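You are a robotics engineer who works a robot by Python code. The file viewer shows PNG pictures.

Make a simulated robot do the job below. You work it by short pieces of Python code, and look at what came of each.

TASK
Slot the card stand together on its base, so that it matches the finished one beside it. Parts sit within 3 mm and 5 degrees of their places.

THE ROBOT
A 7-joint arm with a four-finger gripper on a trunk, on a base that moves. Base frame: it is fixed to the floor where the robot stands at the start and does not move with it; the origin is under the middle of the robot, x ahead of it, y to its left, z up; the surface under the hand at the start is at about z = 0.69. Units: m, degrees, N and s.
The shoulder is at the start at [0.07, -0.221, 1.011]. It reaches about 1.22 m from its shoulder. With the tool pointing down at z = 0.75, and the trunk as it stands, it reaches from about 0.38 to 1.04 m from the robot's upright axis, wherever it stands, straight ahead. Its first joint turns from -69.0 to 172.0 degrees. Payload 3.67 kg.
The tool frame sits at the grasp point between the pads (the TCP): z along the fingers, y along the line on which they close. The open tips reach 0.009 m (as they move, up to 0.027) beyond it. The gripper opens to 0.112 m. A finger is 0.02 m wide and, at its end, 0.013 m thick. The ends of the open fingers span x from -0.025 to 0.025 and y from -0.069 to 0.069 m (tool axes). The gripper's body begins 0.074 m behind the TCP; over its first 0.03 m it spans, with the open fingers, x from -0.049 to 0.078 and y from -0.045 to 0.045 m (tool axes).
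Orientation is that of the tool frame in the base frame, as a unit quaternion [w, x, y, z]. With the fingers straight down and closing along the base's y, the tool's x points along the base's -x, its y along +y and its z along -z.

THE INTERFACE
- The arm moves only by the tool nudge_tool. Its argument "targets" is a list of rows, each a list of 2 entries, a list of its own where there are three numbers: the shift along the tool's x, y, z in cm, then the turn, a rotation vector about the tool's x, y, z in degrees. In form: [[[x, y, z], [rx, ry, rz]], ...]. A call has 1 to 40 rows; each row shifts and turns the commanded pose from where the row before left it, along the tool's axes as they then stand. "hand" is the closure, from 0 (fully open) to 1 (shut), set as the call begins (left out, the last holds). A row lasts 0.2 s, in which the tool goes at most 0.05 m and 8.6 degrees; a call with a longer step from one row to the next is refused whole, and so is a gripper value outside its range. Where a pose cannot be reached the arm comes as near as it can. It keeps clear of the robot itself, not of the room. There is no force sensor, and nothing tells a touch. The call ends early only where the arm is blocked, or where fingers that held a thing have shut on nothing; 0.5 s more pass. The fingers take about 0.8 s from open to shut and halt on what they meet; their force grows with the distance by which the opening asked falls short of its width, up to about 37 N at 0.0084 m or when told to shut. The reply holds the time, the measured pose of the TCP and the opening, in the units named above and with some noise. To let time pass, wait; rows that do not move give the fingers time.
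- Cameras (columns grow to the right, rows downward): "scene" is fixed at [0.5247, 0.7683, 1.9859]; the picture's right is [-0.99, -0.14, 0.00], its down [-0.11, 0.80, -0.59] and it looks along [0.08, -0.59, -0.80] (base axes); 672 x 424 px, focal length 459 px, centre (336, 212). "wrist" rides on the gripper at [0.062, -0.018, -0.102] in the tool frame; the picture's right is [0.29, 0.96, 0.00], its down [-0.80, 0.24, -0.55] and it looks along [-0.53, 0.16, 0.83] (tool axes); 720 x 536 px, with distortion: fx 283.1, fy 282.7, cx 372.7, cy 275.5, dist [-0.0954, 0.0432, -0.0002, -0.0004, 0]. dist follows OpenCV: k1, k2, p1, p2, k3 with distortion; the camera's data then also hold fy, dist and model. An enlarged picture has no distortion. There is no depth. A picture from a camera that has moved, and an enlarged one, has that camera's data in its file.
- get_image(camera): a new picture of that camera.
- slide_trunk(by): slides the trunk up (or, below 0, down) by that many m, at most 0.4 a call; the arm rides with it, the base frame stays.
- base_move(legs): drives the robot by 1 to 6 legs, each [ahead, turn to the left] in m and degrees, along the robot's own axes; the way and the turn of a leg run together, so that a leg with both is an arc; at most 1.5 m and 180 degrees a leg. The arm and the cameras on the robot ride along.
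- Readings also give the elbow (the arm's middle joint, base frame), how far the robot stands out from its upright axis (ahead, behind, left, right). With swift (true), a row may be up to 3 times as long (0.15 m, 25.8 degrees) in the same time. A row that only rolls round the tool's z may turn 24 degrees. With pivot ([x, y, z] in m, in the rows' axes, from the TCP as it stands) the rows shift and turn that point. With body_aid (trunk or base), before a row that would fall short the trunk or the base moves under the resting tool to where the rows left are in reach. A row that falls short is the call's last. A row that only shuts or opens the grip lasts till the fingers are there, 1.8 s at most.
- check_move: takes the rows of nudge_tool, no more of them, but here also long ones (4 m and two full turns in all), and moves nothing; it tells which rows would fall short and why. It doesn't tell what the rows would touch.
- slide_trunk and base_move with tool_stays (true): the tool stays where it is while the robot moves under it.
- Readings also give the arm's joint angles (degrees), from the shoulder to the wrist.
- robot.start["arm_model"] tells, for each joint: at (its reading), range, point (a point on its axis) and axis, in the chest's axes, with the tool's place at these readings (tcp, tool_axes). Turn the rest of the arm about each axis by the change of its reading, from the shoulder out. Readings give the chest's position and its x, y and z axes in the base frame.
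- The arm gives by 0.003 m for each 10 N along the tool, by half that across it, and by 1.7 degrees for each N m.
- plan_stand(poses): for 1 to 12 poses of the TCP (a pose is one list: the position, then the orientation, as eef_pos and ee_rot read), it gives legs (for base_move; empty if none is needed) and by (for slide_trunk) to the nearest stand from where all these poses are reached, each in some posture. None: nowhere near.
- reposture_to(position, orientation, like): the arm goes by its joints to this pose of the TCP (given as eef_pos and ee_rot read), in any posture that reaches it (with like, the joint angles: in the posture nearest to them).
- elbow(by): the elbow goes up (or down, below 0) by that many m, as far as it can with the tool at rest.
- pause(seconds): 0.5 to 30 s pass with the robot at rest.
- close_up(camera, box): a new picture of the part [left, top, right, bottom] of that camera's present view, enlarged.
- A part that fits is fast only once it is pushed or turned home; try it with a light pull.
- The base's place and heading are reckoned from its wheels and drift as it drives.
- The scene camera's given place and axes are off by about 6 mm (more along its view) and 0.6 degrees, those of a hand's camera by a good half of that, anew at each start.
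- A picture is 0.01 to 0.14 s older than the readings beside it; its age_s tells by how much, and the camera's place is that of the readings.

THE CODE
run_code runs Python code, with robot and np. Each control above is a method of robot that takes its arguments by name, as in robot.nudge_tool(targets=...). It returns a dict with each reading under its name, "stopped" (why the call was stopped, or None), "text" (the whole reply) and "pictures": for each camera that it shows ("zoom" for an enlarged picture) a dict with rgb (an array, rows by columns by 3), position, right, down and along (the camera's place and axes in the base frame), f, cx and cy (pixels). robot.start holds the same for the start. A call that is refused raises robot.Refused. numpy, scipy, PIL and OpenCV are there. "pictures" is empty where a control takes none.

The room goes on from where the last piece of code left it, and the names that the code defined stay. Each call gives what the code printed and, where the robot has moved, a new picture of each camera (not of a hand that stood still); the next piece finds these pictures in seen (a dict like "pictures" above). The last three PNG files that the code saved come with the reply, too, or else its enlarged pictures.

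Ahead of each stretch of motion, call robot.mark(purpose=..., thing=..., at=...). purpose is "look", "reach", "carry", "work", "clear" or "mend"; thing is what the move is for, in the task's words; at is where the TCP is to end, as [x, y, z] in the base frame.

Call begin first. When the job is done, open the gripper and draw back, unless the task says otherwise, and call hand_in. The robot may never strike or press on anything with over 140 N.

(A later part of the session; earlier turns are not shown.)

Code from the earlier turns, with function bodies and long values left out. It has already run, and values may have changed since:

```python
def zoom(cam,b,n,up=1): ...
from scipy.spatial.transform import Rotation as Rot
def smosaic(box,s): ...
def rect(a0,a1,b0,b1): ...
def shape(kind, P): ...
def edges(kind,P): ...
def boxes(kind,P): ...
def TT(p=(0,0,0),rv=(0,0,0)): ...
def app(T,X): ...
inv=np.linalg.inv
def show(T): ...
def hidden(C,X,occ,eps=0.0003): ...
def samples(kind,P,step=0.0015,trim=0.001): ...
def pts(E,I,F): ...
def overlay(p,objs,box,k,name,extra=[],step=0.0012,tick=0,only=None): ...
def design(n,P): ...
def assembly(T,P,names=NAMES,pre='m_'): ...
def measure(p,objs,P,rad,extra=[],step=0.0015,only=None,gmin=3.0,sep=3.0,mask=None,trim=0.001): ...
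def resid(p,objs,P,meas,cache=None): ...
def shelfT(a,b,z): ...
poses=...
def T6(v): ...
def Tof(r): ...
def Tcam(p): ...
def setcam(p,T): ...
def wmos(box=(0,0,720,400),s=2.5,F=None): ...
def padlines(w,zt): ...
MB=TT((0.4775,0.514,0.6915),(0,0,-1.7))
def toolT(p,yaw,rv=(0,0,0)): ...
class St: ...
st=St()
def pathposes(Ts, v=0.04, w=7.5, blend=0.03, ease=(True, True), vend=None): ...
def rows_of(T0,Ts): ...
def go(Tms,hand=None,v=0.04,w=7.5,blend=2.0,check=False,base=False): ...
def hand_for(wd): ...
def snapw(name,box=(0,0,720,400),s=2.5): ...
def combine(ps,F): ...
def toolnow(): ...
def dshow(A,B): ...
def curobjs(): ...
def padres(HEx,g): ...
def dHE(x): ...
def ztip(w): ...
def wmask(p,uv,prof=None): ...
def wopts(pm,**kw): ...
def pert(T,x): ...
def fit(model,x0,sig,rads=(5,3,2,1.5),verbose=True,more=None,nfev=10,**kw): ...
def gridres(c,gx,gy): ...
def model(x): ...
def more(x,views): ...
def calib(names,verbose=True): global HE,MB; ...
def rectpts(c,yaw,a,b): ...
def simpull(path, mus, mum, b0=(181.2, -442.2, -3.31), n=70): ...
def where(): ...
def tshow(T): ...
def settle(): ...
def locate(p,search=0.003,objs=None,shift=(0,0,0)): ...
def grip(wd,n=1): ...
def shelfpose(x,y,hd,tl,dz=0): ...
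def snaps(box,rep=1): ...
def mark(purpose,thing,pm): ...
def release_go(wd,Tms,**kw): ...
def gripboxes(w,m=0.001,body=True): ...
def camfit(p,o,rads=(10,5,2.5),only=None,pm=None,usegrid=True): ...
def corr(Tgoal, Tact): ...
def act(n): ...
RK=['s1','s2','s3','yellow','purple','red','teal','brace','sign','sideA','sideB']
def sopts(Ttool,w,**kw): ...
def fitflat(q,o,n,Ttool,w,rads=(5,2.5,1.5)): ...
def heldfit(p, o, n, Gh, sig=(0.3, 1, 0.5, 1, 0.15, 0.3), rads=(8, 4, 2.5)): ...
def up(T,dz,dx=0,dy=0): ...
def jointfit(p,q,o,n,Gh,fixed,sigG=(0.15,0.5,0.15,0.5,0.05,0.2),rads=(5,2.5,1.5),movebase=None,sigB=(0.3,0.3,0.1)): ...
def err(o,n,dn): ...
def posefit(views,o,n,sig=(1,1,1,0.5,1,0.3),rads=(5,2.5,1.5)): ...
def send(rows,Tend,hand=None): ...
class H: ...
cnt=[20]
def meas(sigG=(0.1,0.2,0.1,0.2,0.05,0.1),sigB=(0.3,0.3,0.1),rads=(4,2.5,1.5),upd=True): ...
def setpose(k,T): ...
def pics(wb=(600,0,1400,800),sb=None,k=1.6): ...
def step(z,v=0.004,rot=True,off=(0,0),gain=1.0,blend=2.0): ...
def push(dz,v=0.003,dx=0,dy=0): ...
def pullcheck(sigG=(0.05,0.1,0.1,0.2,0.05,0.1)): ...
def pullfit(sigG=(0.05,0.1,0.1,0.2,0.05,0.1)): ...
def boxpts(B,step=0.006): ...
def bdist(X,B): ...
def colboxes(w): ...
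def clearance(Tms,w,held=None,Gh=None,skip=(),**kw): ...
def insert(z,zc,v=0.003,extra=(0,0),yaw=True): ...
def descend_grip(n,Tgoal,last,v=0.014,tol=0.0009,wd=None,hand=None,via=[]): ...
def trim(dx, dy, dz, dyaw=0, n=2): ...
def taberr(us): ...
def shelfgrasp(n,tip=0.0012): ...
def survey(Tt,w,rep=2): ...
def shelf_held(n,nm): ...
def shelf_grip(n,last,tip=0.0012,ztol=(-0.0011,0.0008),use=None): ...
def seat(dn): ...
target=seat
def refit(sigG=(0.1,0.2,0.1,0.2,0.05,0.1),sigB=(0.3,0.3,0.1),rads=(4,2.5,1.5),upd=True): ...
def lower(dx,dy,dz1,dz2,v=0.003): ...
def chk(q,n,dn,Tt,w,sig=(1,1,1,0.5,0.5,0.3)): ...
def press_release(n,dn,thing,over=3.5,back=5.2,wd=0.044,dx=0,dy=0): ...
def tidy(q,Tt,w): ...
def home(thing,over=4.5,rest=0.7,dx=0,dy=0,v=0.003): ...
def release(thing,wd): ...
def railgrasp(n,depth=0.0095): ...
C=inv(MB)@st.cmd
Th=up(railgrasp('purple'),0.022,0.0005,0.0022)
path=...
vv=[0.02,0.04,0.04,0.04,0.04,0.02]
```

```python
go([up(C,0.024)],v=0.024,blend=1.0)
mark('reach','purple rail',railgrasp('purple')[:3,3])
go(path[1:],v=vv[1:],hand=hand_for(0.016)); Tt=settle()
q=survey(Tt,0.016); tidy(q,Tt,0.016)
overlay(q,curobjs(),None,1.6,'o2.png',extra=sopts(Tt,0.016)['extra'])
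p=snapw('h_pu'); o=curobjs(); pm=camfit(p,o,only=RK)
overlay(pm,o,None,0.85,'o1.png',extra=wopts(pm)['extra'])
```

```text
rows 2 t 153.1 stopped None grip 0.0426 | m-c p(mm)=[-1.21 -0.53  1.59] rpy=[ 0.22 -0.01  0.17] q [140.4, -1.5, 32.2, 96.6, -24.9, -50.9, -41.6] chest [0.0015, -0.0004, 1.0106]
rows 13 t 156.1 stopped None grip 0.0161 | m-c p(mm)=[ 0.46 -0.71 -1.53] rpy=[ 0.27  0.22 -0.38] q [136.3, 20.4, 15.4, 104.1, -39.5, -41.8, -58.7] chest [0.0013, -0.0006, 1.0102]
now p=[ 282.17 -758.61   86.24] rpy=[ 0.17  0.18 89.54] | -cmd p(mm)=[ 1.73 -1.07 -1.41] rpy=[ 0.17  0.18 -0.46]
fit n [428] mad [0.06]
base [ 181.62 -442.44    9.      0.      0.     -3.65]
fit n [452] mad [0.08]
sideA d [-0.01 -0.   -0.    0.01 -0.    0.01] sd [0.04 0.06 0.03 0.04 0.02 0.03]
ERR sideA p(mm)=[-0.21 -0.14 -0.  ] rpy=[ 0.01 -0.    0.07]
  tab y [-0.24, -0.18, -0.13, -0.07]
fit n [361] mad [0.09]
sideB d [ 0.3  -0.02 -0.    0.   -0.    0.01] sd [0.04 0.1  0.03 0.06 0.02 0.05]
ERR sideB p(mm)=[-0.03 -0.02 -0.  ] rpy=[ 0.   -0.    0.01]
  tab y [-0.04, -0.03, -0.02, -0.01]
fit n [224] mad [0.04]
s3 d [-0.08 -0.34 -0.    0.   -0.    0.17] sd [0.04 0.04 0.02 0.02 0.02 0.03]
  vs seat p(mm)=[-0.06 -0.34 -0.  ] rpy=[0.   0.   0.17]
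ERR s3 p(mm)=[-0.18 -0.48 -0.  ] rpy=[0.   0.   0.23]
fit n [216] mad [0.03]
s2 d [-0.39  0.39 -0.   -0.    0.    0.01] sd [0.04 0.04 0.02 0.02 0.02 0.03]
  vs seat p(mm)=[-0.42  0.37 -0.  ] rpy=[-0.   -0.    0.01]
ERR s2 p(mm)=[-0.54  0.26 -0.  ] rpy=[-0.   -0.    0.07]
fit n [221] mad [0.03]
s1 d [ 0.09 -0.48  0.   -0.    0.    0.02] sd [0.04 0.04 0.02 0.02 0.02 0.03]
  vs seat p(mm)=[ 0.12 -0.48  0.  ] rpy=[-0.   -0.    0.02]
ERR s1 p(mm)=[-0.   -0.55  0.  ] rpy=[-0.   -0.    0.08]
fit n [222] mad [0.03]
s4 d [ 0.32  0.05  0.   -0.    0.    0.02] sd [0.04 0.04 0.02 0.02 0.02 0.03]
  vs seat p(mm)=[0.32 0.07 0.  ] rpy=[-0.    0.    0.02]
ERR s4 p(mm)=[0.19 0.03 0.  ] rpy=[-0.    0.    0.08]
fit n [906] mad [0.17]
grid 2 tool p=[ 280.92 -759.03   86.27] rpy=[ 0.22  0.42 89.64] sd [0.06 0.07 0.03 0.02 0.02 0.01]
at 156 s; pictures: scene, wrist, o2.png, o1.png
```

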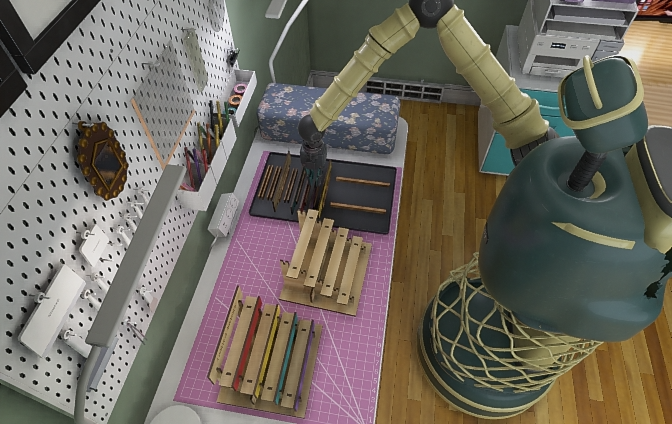

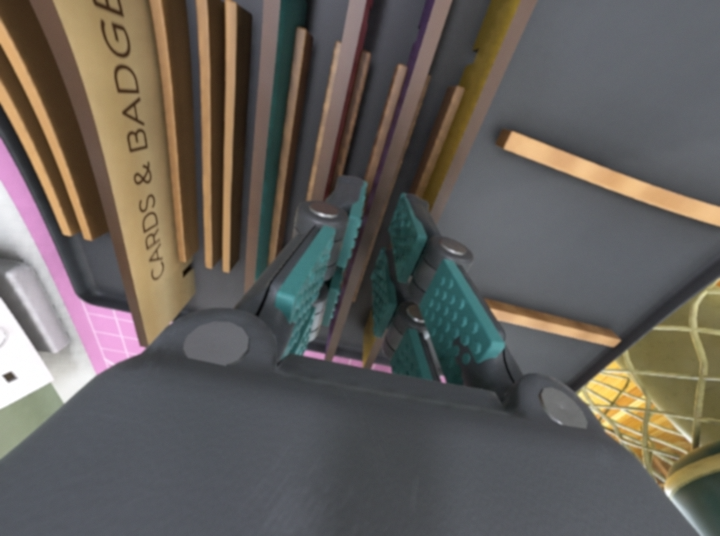

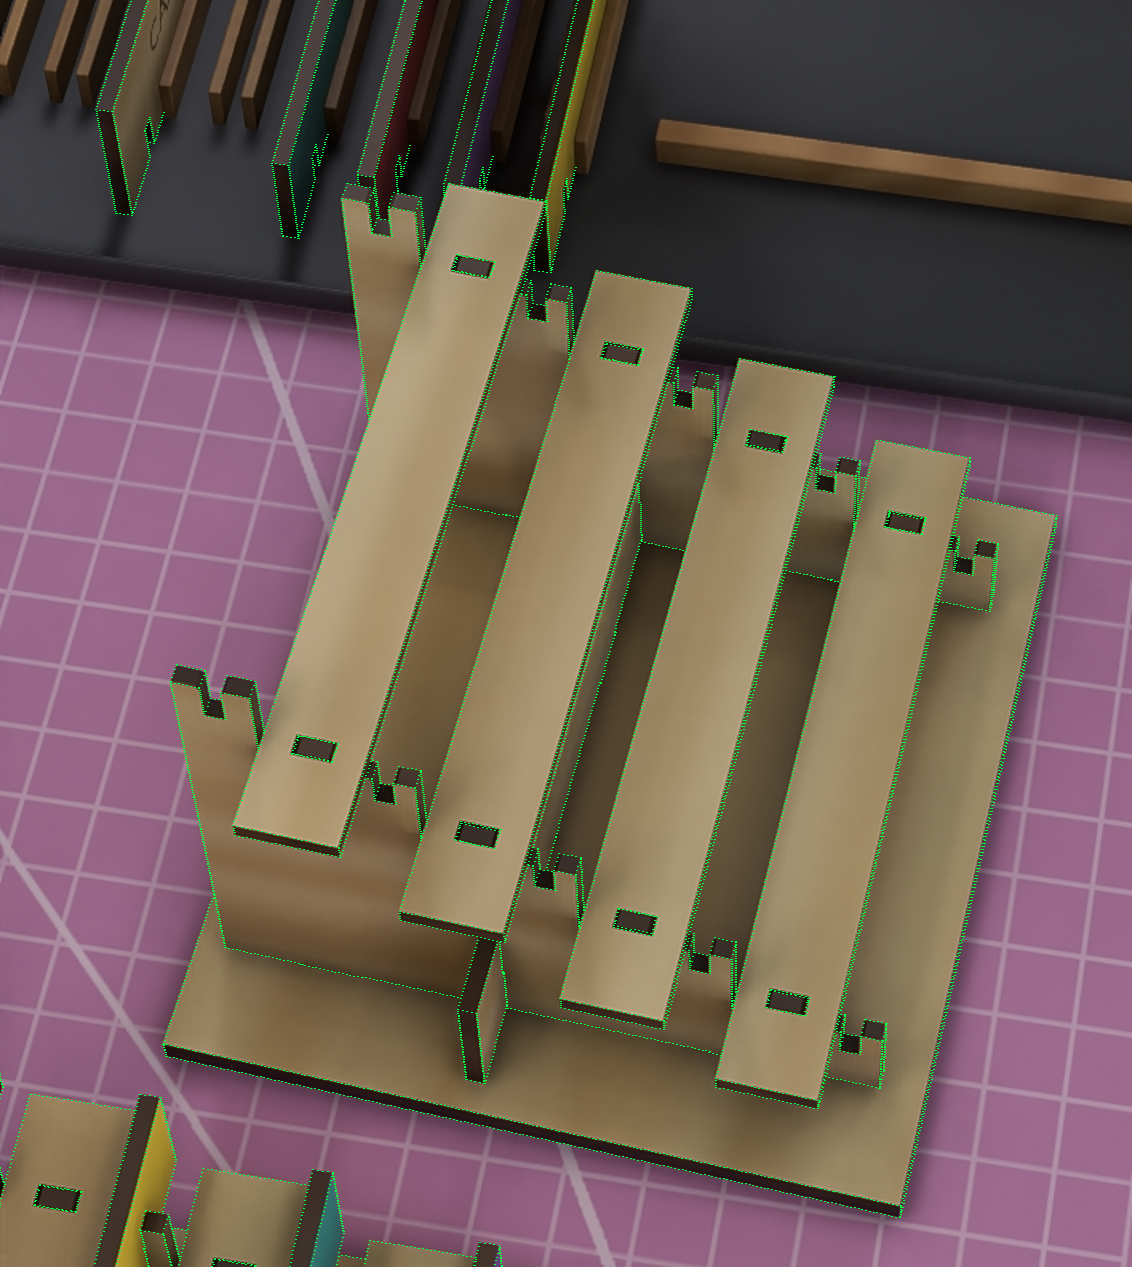

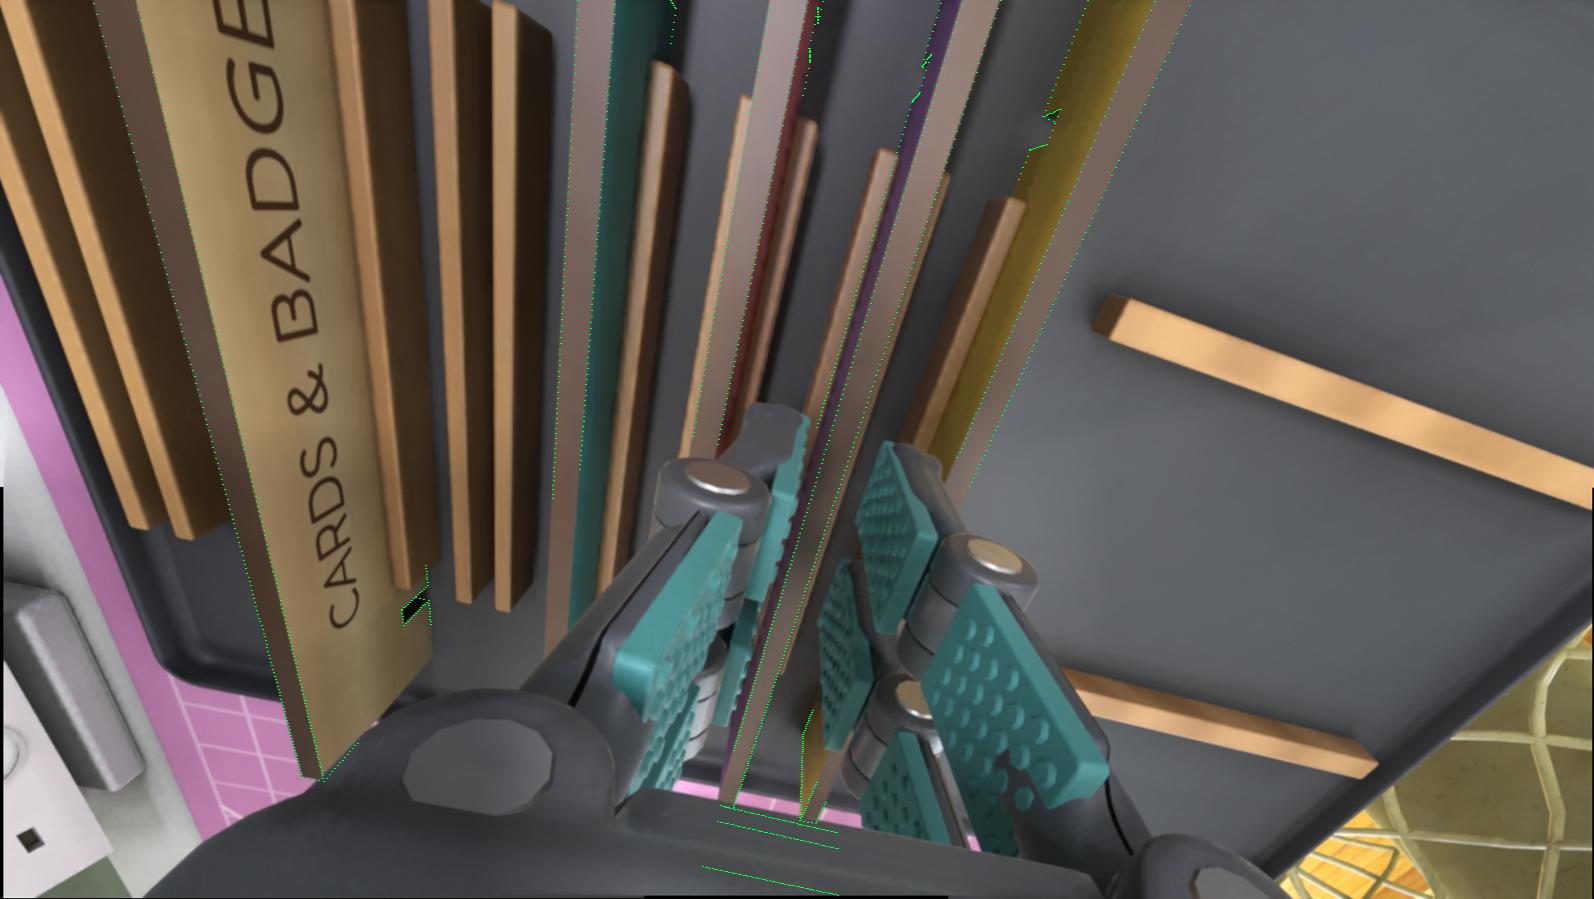

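```python
def rail_grip(n,last,depth=0.0098,bias=0.0,dtol=(0.008,0.0112)):
    Tgoal=railgrasp(n,depth)
    go([up(corr(Tgoal,act(last)),bias)],v=0.011); settle()
    cnt[0]+=1; nm='g%d'%cnt[0]; p=snapw(nm); o=curobjs(); pm=camfit(p,o,only=RK); H.last=nm
    e=(inv(Tgoal)@act(nm))[:3,3]; d=depth+e[2]; print('grasp offset (tool)',(e*1000).round(2),'depth',round(d*1000,2))
    ey=-e[1] if abs(e[1])>0.0009 else 0; ez=0 if dtol[0]<d<dtol[1] else -e[2]
    if ey or ez:
        T=st.cmd@TT((0,ey,ez)); send(rows_of(st.cmd,[T])+[[[0,0,0],[0,0,0]]]*3,T,hand=1.0)
    else: grip(None,3)
    settle()
    nm+='c'; p=snapw(nm); pm=camfit(p,o,only=[k for k in RK if k!=n] or RK); RK.remove(n); H.last=nm; H.n=n
    G0=inv(act(nm))@o[n][1]; print('G0',show(G0))
    H.G=heldfit(p,o,n,G0,sig=(0.05,1,0.05,1,0.02,0.5)); print('G',show(H.G))
    o[n]=(o[n][0],act(nm)@H.G); overlay(pm,o,None,0.85,'o1.png',extra=wopts(pm)['extra'])
rail_grip('purple','h_pu',bias=-0.0008)
H.dn='rail0'
C=inv(MB)@st.cmd; Tg=up(target(H.dn)@inv(H.G),-0.001,0.0005,0.0017); print(tshow(Tg))
```

```text
rows 4 t 157.4 stopped None grip 0.0161 | m-c p(mm)=[-1.28 -1.37  0.09] rpy=[ 0.09  0.08 -0.26] q [135.1, 19.6, 14.5, 104.8, -40.6, -39.1, -58.1] chest [0.0013, -0.0007, 1.0102]
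now p=[ 278.09 -759.52   65.63] rpy=[-0.16 -0.3  90.13] | -cmd p(mm)=[-1.32 -1.1  -0.29] rpy=[ 0.06  0.13 -0.22]
fit n [800] mad [0.18]
grid 0 tool p=[ 278.31 -759.84   65.65] rpy=[-0.16 -0.19 90.12] sd [0.05 0.06 0.03 0.02 0.02 0.01]
grasp offset (tool) [ 0.04  1.59 -0.3 ] depth 9.5
rows 4 t 158.2 stopped None grip 0.0059 | m-c p(mm)=[ 0.53 -0.13 -0.72] rpy=[ 0.09  0.08 -0.26] q [134.9, 19.6, 14.6, 104.5, -40.5, -39.3, -58.2] chest [0.0014, -0.0007, 1.0102]
now p=[ 280.59 -759.63   65.92] rpy=[-0.17 -0.28 90.02] | -cmd p(mm)=[-0.42 -1.26 -0.02] rpy=[ 0.05  0.14 -0.34]
fit n [586] mad [0.18]
grid 0 tool p=[ 280.28 -759.69   65.78] rpy=[-0.12 -0.15 90.09] sd [0.05 0.06 0.03 0.02 0.02 0.01]
G0 p(mm)=[-0.02  0.54 61.63] rpy=[-179.88   -0.15  -89.91]
fit n [111] mad [0.23]
held d [ 0.01  0.73 -0.02 -1.81  0.   -0.13] sd [0.05 0.06 0.05 0.05 0.02 0.06]
G p(mm)=[-0.01  1.27 61.61] rpy=[-179.88   -1.96  -90.04]
p=[  86.36 -434.67   77.62] rpy=[-0.24 -1.95 86.37]
at 158 s; pictures: scene, wrist, o1.png
```

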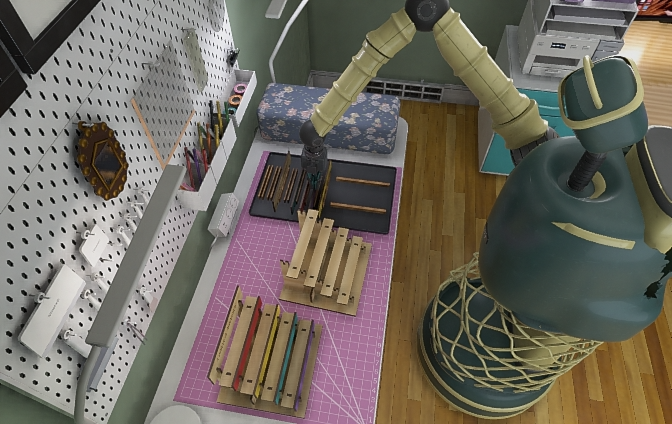

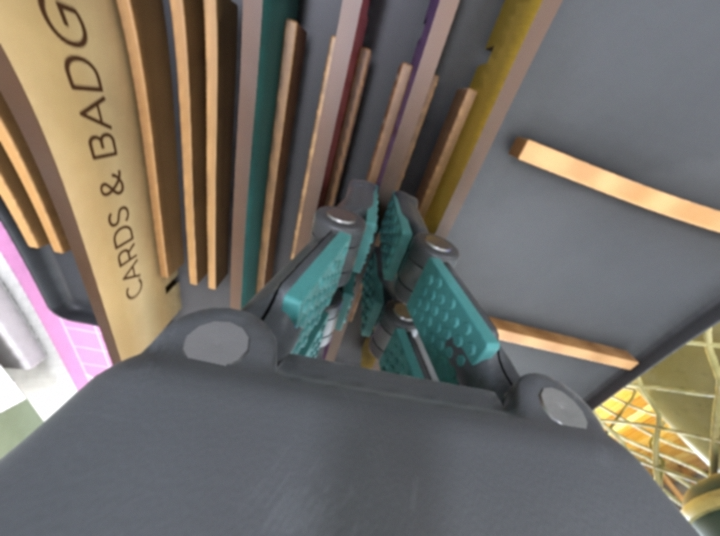

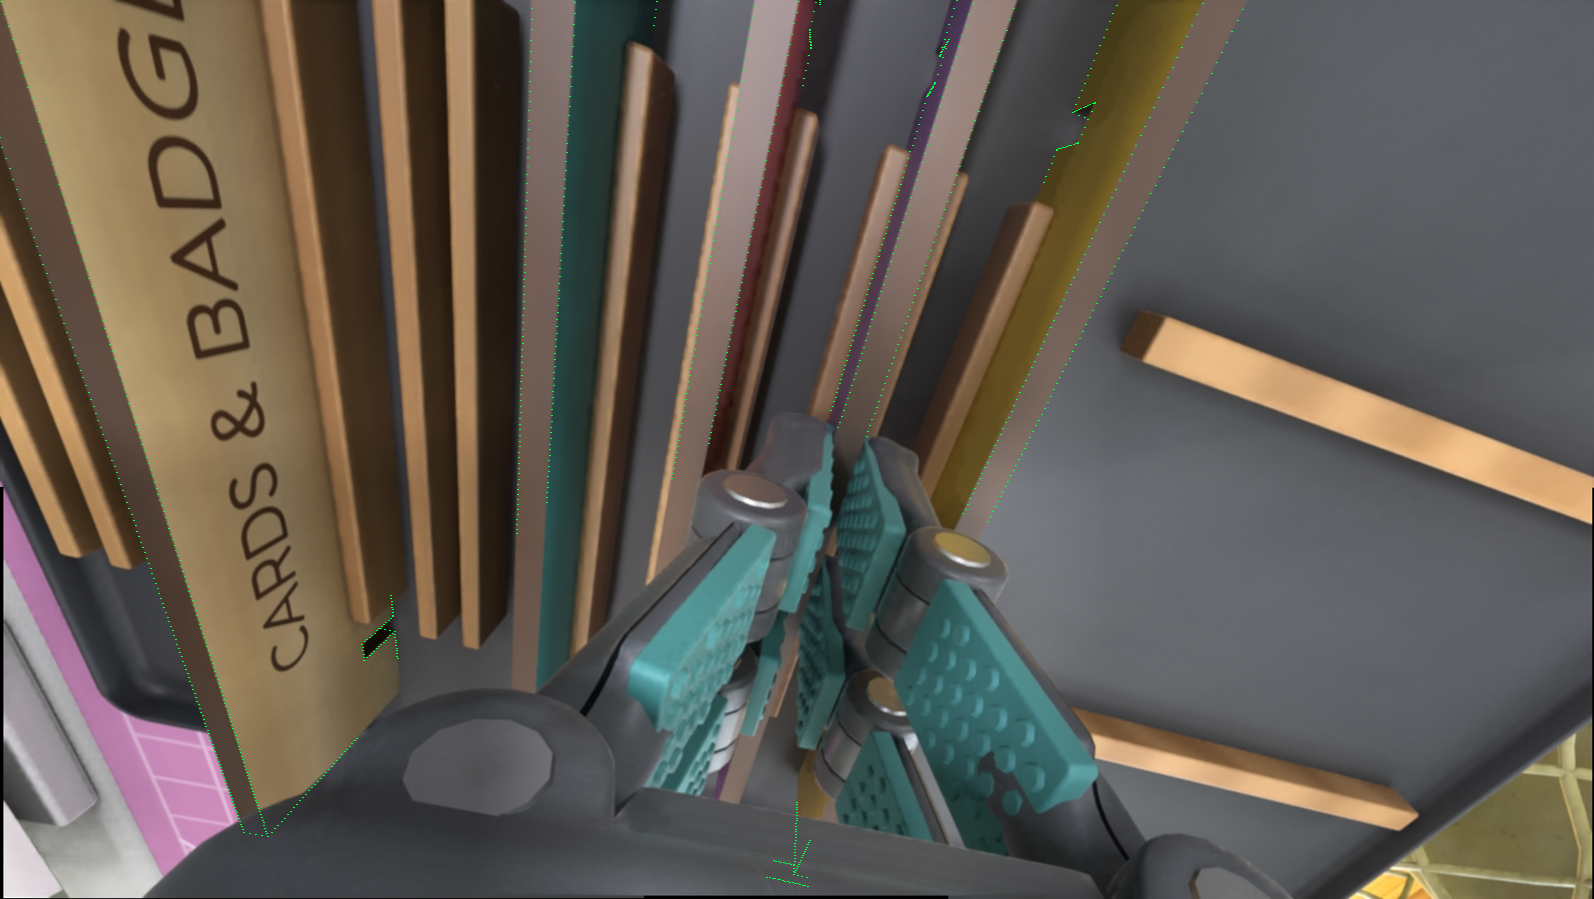

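```python
def nominalG(G):
    G=G.copy(); a=np.degrees(np.arctan2(G[2,1],G[0,1]))
    R0=np.array([[0,-1,0],[-1,0,0],[0,0,-1.]]); yv=G[:3,1].copy(); yv[1]=0; yv/=np.linalg.norm(yv); xv=np.array([0,-1.,0])
    G[:3,:3]=np.c_[xv,yv,np.cross(xv,yv)]; G[1,3]=-0.0002; return G
print(H.G.round(3)); H.G=nominalG(H.G); print(H.G.round(3),show(H.G))
C=inv(MB)@st.cmd; Tg=up(target(H.dn)@inv(H.G),-0.001,0.0005,0.0017); print(tshow(Tg))
path=[up(C,0.026), up(C,0.068,-0.004), up(C,0.072,-0.12,0.015), up(Tg,0.05,-0.015,-0.2), up(Tg,0.045,-0.008,-0.025), up(Tg,0.031,-0.003)]
vv=[0.006,0.025,0.04,0.04,0.04,0.012]
clearance(path,0.006,'purple',H.G,v=vv); c=clearance(path[:-1],0.006,'purple',H.G,v=vv[:-1]); go(path,v=vv,check=True)
for T in pathposes([C]+path,vv,7.5,2.0): print((T[:3,3]*1000).round(1))
```

```text
[[-0.001 -1.     0.002 -0.   ]
 [-0.999  0.001 -0.034  0.001]
 [ 0.034 -0.002 -0.999  0.062]
 [ 0.     0.     0.     1.   ]]
[[ 0.    -1.     0.002 -0.   ]
 [-1.     0.     0.    -0.   ]
 [ 0.    -0.002 -1.     0.062]
 [ 0.     0.     0.     1.   ]] p(mm)=[-0.01 -0.2  61.61] rpy=[-179.88    0.    -90.  ]
p=[  86.99 -434.71   77.61] rpy=[-0.12  0.01 86.41]
rows 22 clear: [(('part', 'sideB'), 4.0, 21), (('part', 'sideA'), 4.0, 21), (('part', 's3'), 4.1, 21), (('hand', 'red'), 9.6, 0), (('hand', 'yellow'), 12.1, 0), (('part', 's2'), 14.4, 11)]
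rows 19 clear: [(('hand', 'red'), 9.6, 0), (('hand', 'yellow'), 12.1, 0), (('part', 's2'), 13.6, 11), (('part', 's3'), 14.2, 18), (('part', 'sideB'), 18.0, 18), (('part', 'sideA'), 18.0, 18)]
22 every row is in reach
[ 281.  -758.4   67.3]
[ 281.  -758.4   71.6]
[ 281.  -758.4   77.4]
[ 281.  -758.4   83.2]
[ 280.8 -758.4   90.3]
[ 279.7 -758.4  105.1]
[ 272.3 -757.6  124.4]
[ 247.4 -754.5  134.5]
[ 210.  -749.7  136.2]
[ 173.8 -741.4  137. ]
[ 143.5 -721.1  135.8]
[ 118.9 -692.   133.1]
[  94.7 -662.4  130.3]
[  78.  -630.2  127.9]
[  73.7 -593.   126.4]
[  75.2 -554.7  125.3]
[  76.7 -516.3  124.2]
[  78.3 -479.5  122.7]
[  80.1 -456.   119.3]
[  82.  -444.4  114.1]
[  83.5 -437.1  109.9]
[  84.  -434.7  108.6]
at 158 s; pictures: scene, wrist
```

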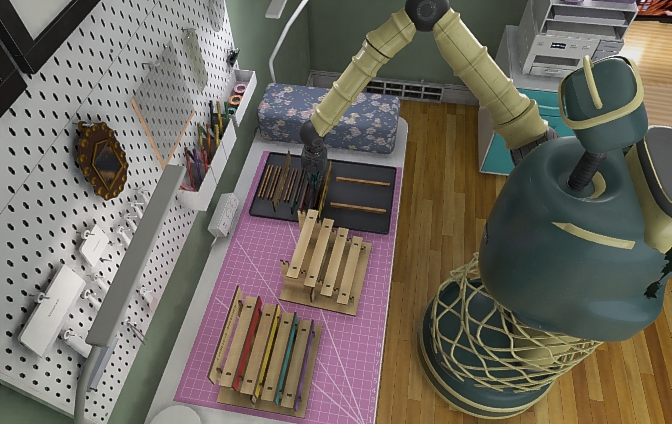

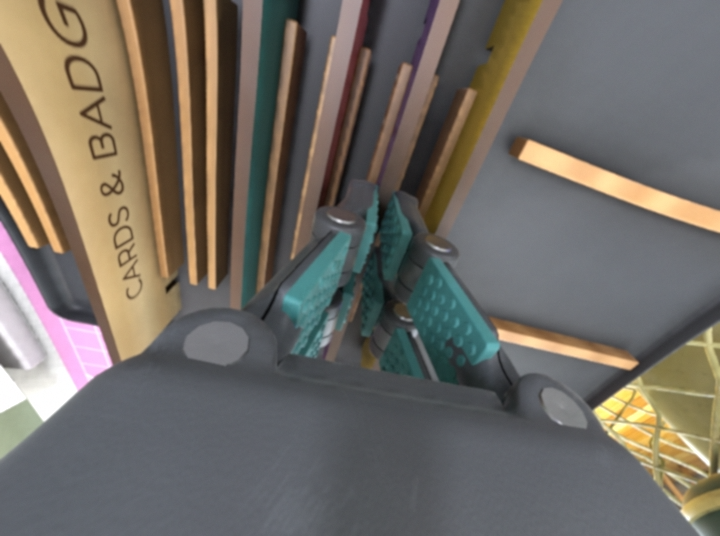

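```python
path=[up(C,0.026,-0.0003), up(C,0.068,-0.004), up(C,0.072,-0.14,0.012), up(Tg,0.052,-0.016,-0.215), up(Tg,0.045,-0.008,-0.025), up(Tg,0.031,-0.003)]
c=clearance(path[:-1],0.006,'purple',H.G,v=vv[:-1])
assert c>0.008
mark('carry','purple rail',Tg[:3,3]); go(path,v=vv); settle(); meas(sigG=(0.3,1,0.3,1.5,0.15,0.3),rads=(8,4,1.5)); pics(); print(show(H.G))
```

```text
rows 20 clear: [(('hand', 'red'), 9.6, 0), (('hand', 'yellow'), 12.0, 1), (('part', 's3'), 14.2, 19), (('part', 'sideB'), 18.0, 19), (('part', 'sideA'), 18.0, 19)]
rows 22 t 162.9 stopped None grip 0.0059 | m-c p(mm)=[-0.76  0.1   1.2 ] rpy=[-0.1   0.06  0.12] q [145.5, -6.7, 34.5, 118.9, -27.5, -31.8, -28.1] chest [0.0006, -0.0005, 1.0102]
now p=[  83.18 -437.14  110.05] rpy=[-0.14  0.09 86.31] | -cmd p(mm)=[-0.9  -2.4   1.44] rpy=[-0.02  0.08 -0.1 ]
fit n [905] mad [0.14]
grid 7 tool p=[  83.4  -437.06  110.43] rpy=[-0.31  0.09 86.28] sd [0.04 0.06 0.02 0.02 0.01 0.01]
fit n [1043, 2231] mad [0.13, 0.06]
cam [ 0.04 -0.12 -0.01  0.03  0.02  0.02] held [ 0.09  0.35 -0.19 -0.57 -0.06 -0.06] sd [0.11 0.02 0.21 0.04 0.11 0.02] base [-0.03 -0.01  0.01]
ERR purple p(mm)=[-3.49 -1.17 32.04] rpy=[-0.11  0.66 -0.06]  ends L,R [array([-3.4 , -1.17, 31.88]), array([-3.58, -1.17, 32.21])]
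act-cmd p(mm)=[-0.62 -2.43  1.85] rpy=[-0.16  0.1  -0.11]
p(mm)=[ 0.08  0.15 61.42] rpy=[-179.82   -0.57  -90.06]
at 163 s; pictures: scene, wrist, o1.png, o2.png
```

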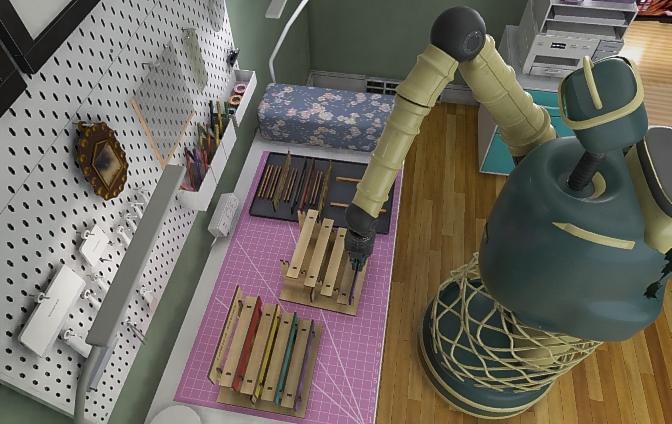

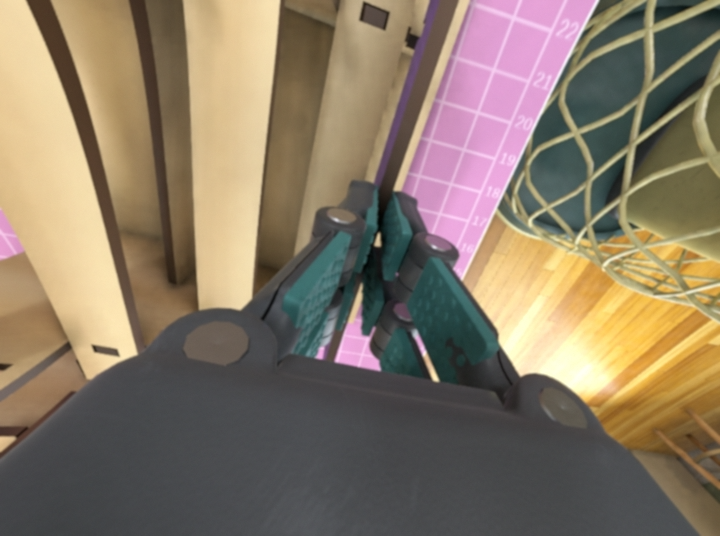

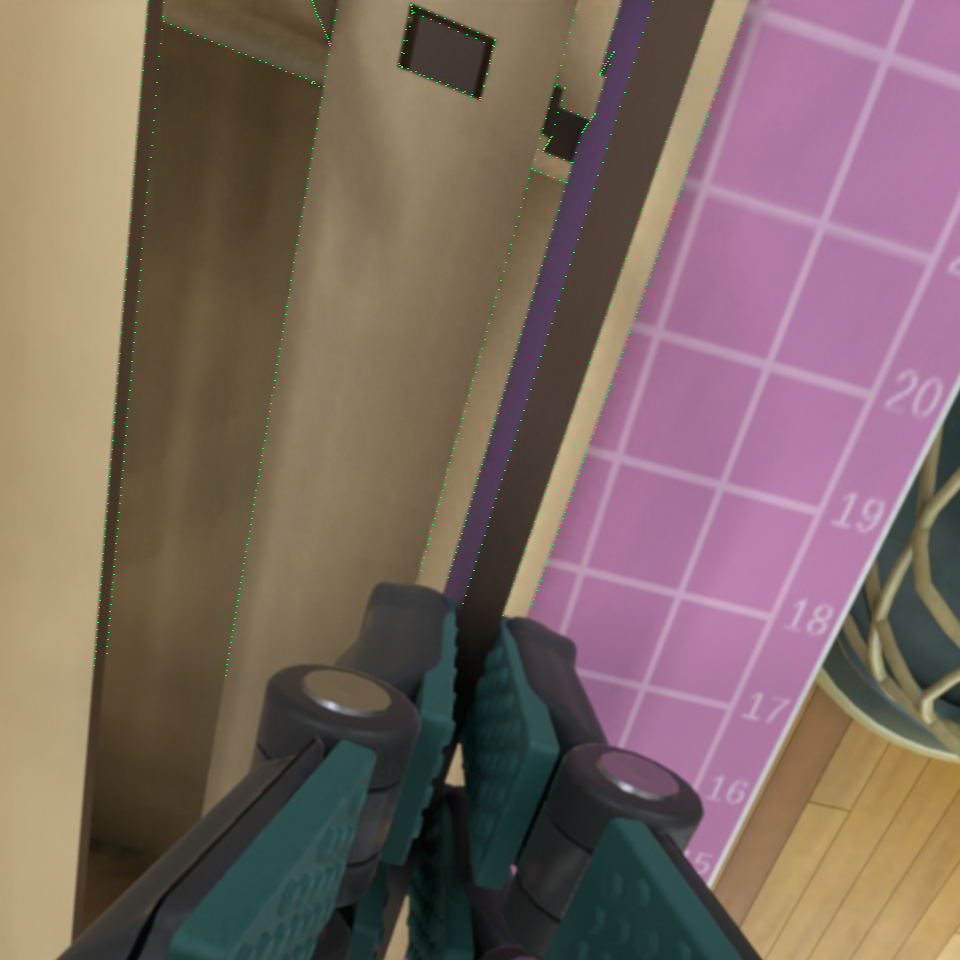

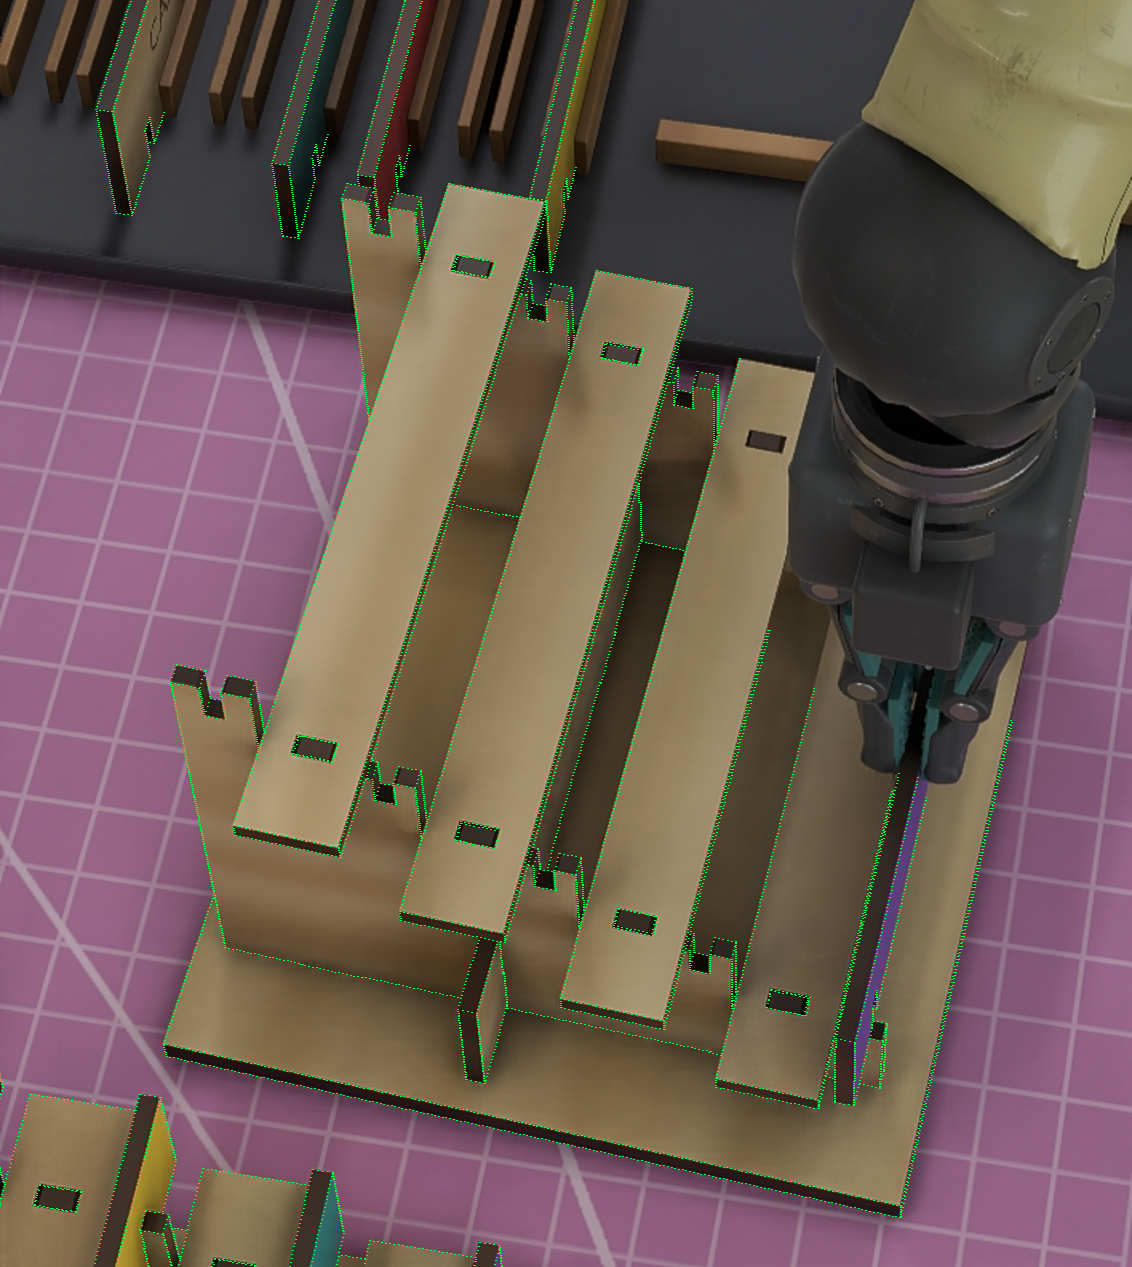

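```python
def enter(z1,z2,off=(0,0),v=(0.0025,0.005),ktilt=0.6):
    Ta=act(H.last); Ts=[]
    # level the part only partly: the tilt fit is noisy
    rv=Rot.from_matrix(H.E[:3,:3]).as_rotvec(degrees=True)*[1-ktilt,1-ktilt,0]
    for z in (z1,z2):
        Ts.append(corr(target(H.dn)@TT((off[0]/1000,off[1]/1000,z/1000),rv)@inv(H.G),Ta))
    print('dcmd',dshow(Ts[-1],inv(MB)@st.cmd)); go(Ts,v=list(v),blend=1.0); settle()
enter(28.5,16); meas(); pics()
```

```text
dcmd p(mm)=[  3.13   0.91 -16.04] rpy=[ 0.04 -0.4   0.06]
rows 6 t 164.4 stopped None grip 0.0059 | m-c p(mm)=[-3.11 -1.7   1.64] rpy=[ 0.02 -0.03 -0.1 ] q [144.4, -8.1, 33.5, 118.9, -28.1, -29.5, -27.6] chest [0.0006, -0.0004, 1.0102]
now p=[  86.2  -435.4    93.32] rpy=[-0.05 -0.45 86.31] | -cmd p(mm)=[-0.97 -1.58  0.75] rpy=[ 0.03 -0.06 -0.16]
fit n [756] mad [0.12]
grid 7 tool p=[  85.96 -436.18   93.09] rpy=[-0.14 -0.42 86.28] sd [0.03 0.05 0.02 0.01 0.01 0.01]
fit n [910, 2287] mad [0.1, 0.07]
cam [-0.01 -0.04 -0.01  0.02  0.02  0.02] held [-0.02 -0.   -0.01  0.    0.01  0.01] sd [0.08 0.02 0.09 0.03 0.05 0.02] base [-0.06  0.01  0.01]
ERR purple p(mm)=[-0.41  0.16 14.7 ] rpy=[ 0.07  0.15 -0.09]  ends L,R [array([-0.27,  0.16, 14.82]), array([-0.55,  0.16, 14.58])]
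act-cmd p(mm)=[-1.22 -2.4   0.53] rpy=[-0.04 -0.02 -0.18]
at 164 s; pictures: scene, wrist, o1.png, o2.png
```

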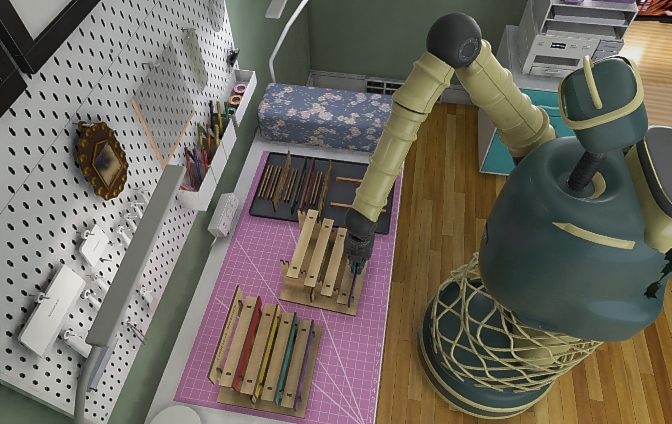

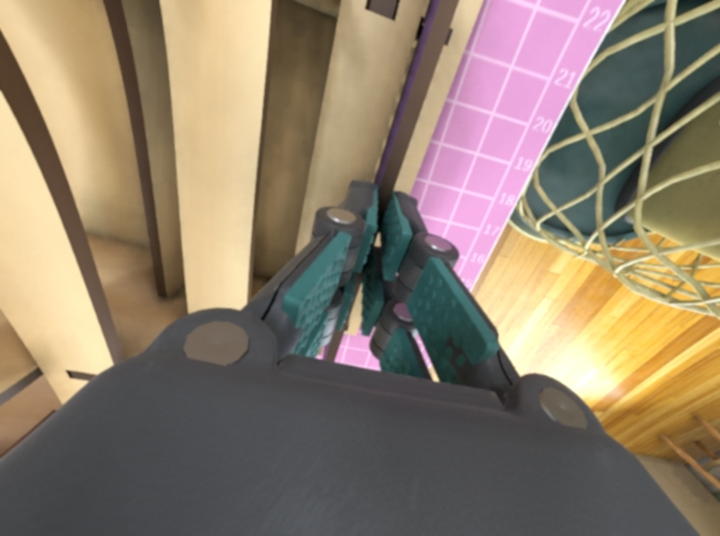

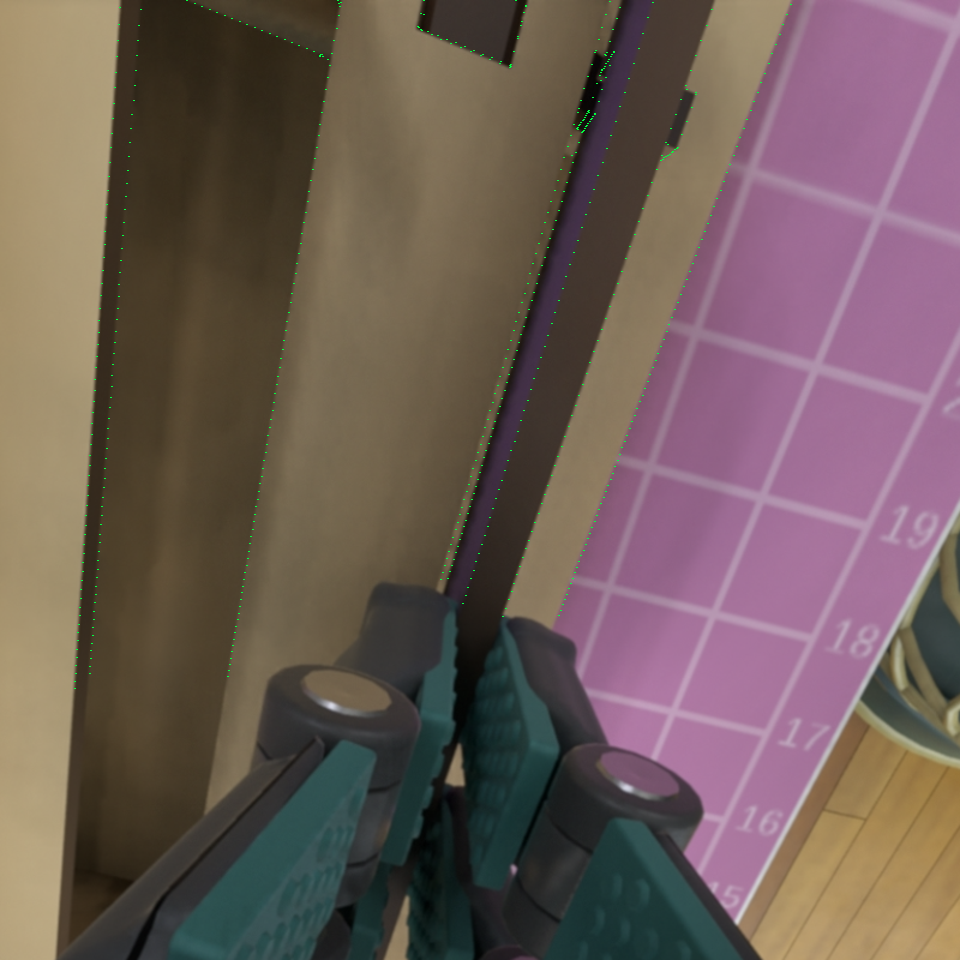

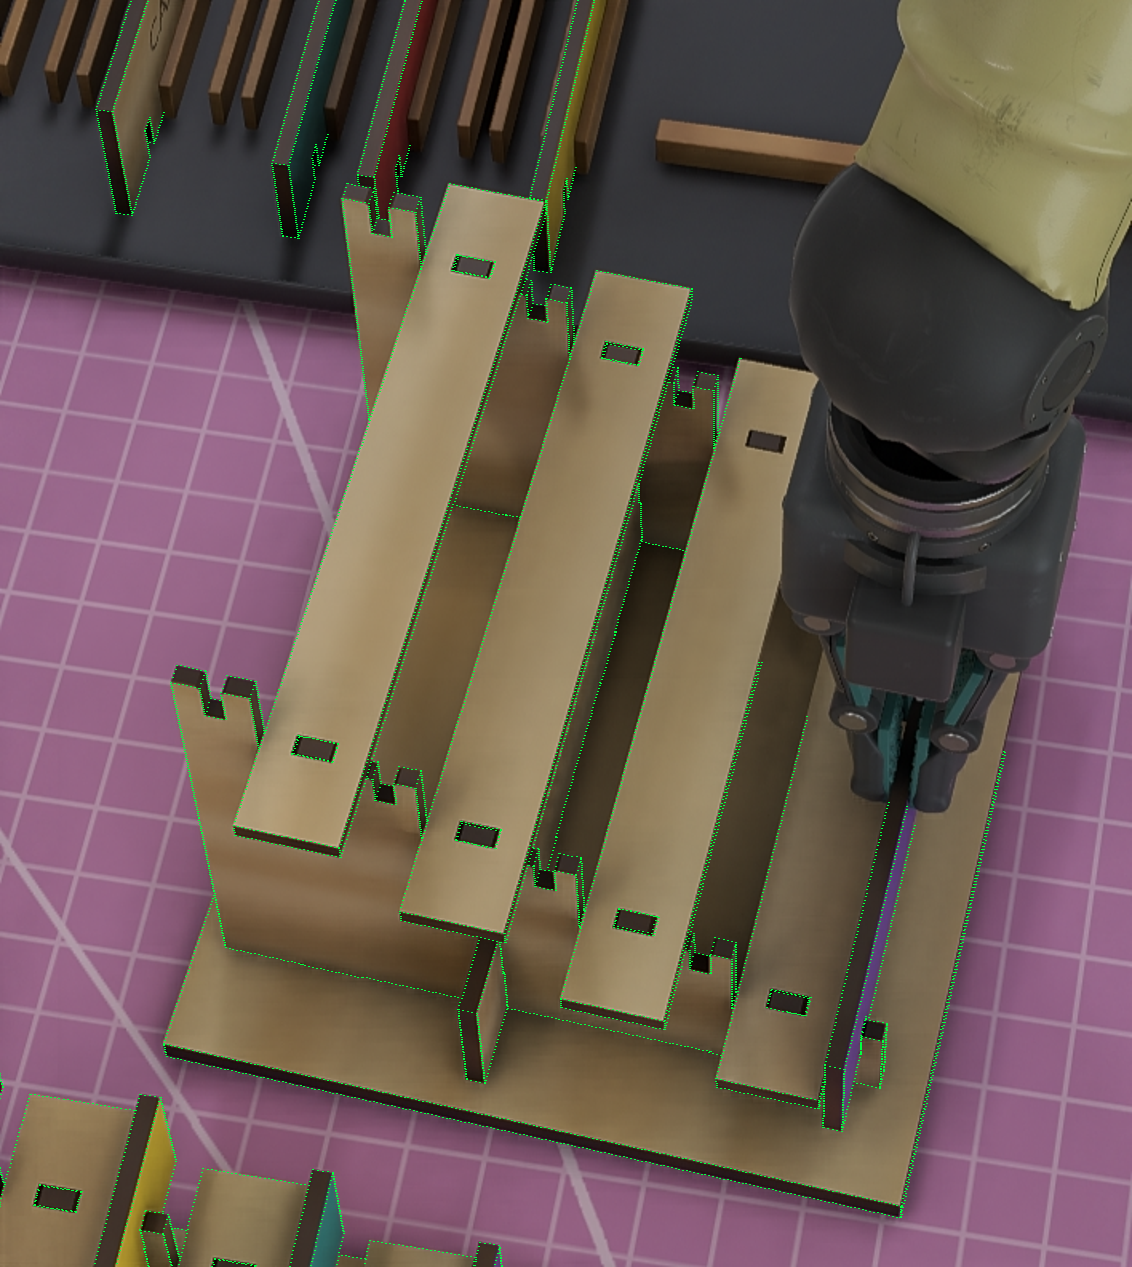

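```python
home('purple rail',over=5.0,rest=0.9,dx=0.3,dy=-0.1,v=0.004); meas(sigG=(0.2,0.5,0.5,0.7,0.15,0.1)); pics(); print(show(H.G))
```

```text
rows 10 t 166.6 stopped None grip 0.0059 | m-c p(mm)=[-1.29 -1.56  1.04] rpy=[ 0.02 -0.03 -0.01] q [143.2, -9.0, 32.8, 118.7, -28.4, -28.1, -27.4] chest [0.0003, -0.0004, 1.0101]
now p=[  86.22 -435.18   78.67] rpy=[-0.05 -0.24 86.3 ] | -cmd p(mm)=[-1.24 -1.23  1.7 ] rpy=[ 0.03  0.15 -0.16]
fit n [685] mad [0.17]
grid 8 tool p=[  86.22 -436.21   78.45] rpy=[-0.08 -0.29 86.45] sd [0.02 0.05 0.02 0.02 0.01 0.01]
fit n [757, 2213] mad [0.14, 0.1]
cam [-0.26  0.63 -0.01 -0.03 -0.01 -0.13] held [ 0.01 -0.12  0.03  0.14  0.1   0.02] sd [0.14 0.05 0.29 0.08 0.12 0.03] base [-0.16  0.16 -0.1 ]
ERR purple p(mm)=[-0.06  0.45 -0.04] rpy=[-0.02  0.11  0.02]  ends L,R [array([-0.1 ,  0.45, -0.07]), array([-0.03,  0.45, -0.01])]
act-cmd p(mm)=[-1.3  -1.69  1.42] rpy=[-0.03  0.09 -0.14]
p(mm)=[ 0.07  0.03 61.44] rpy=[-179.93   -0.42  -90.03]
at 167 s; pictures: scene, wrist, o1.png, o2.png
```

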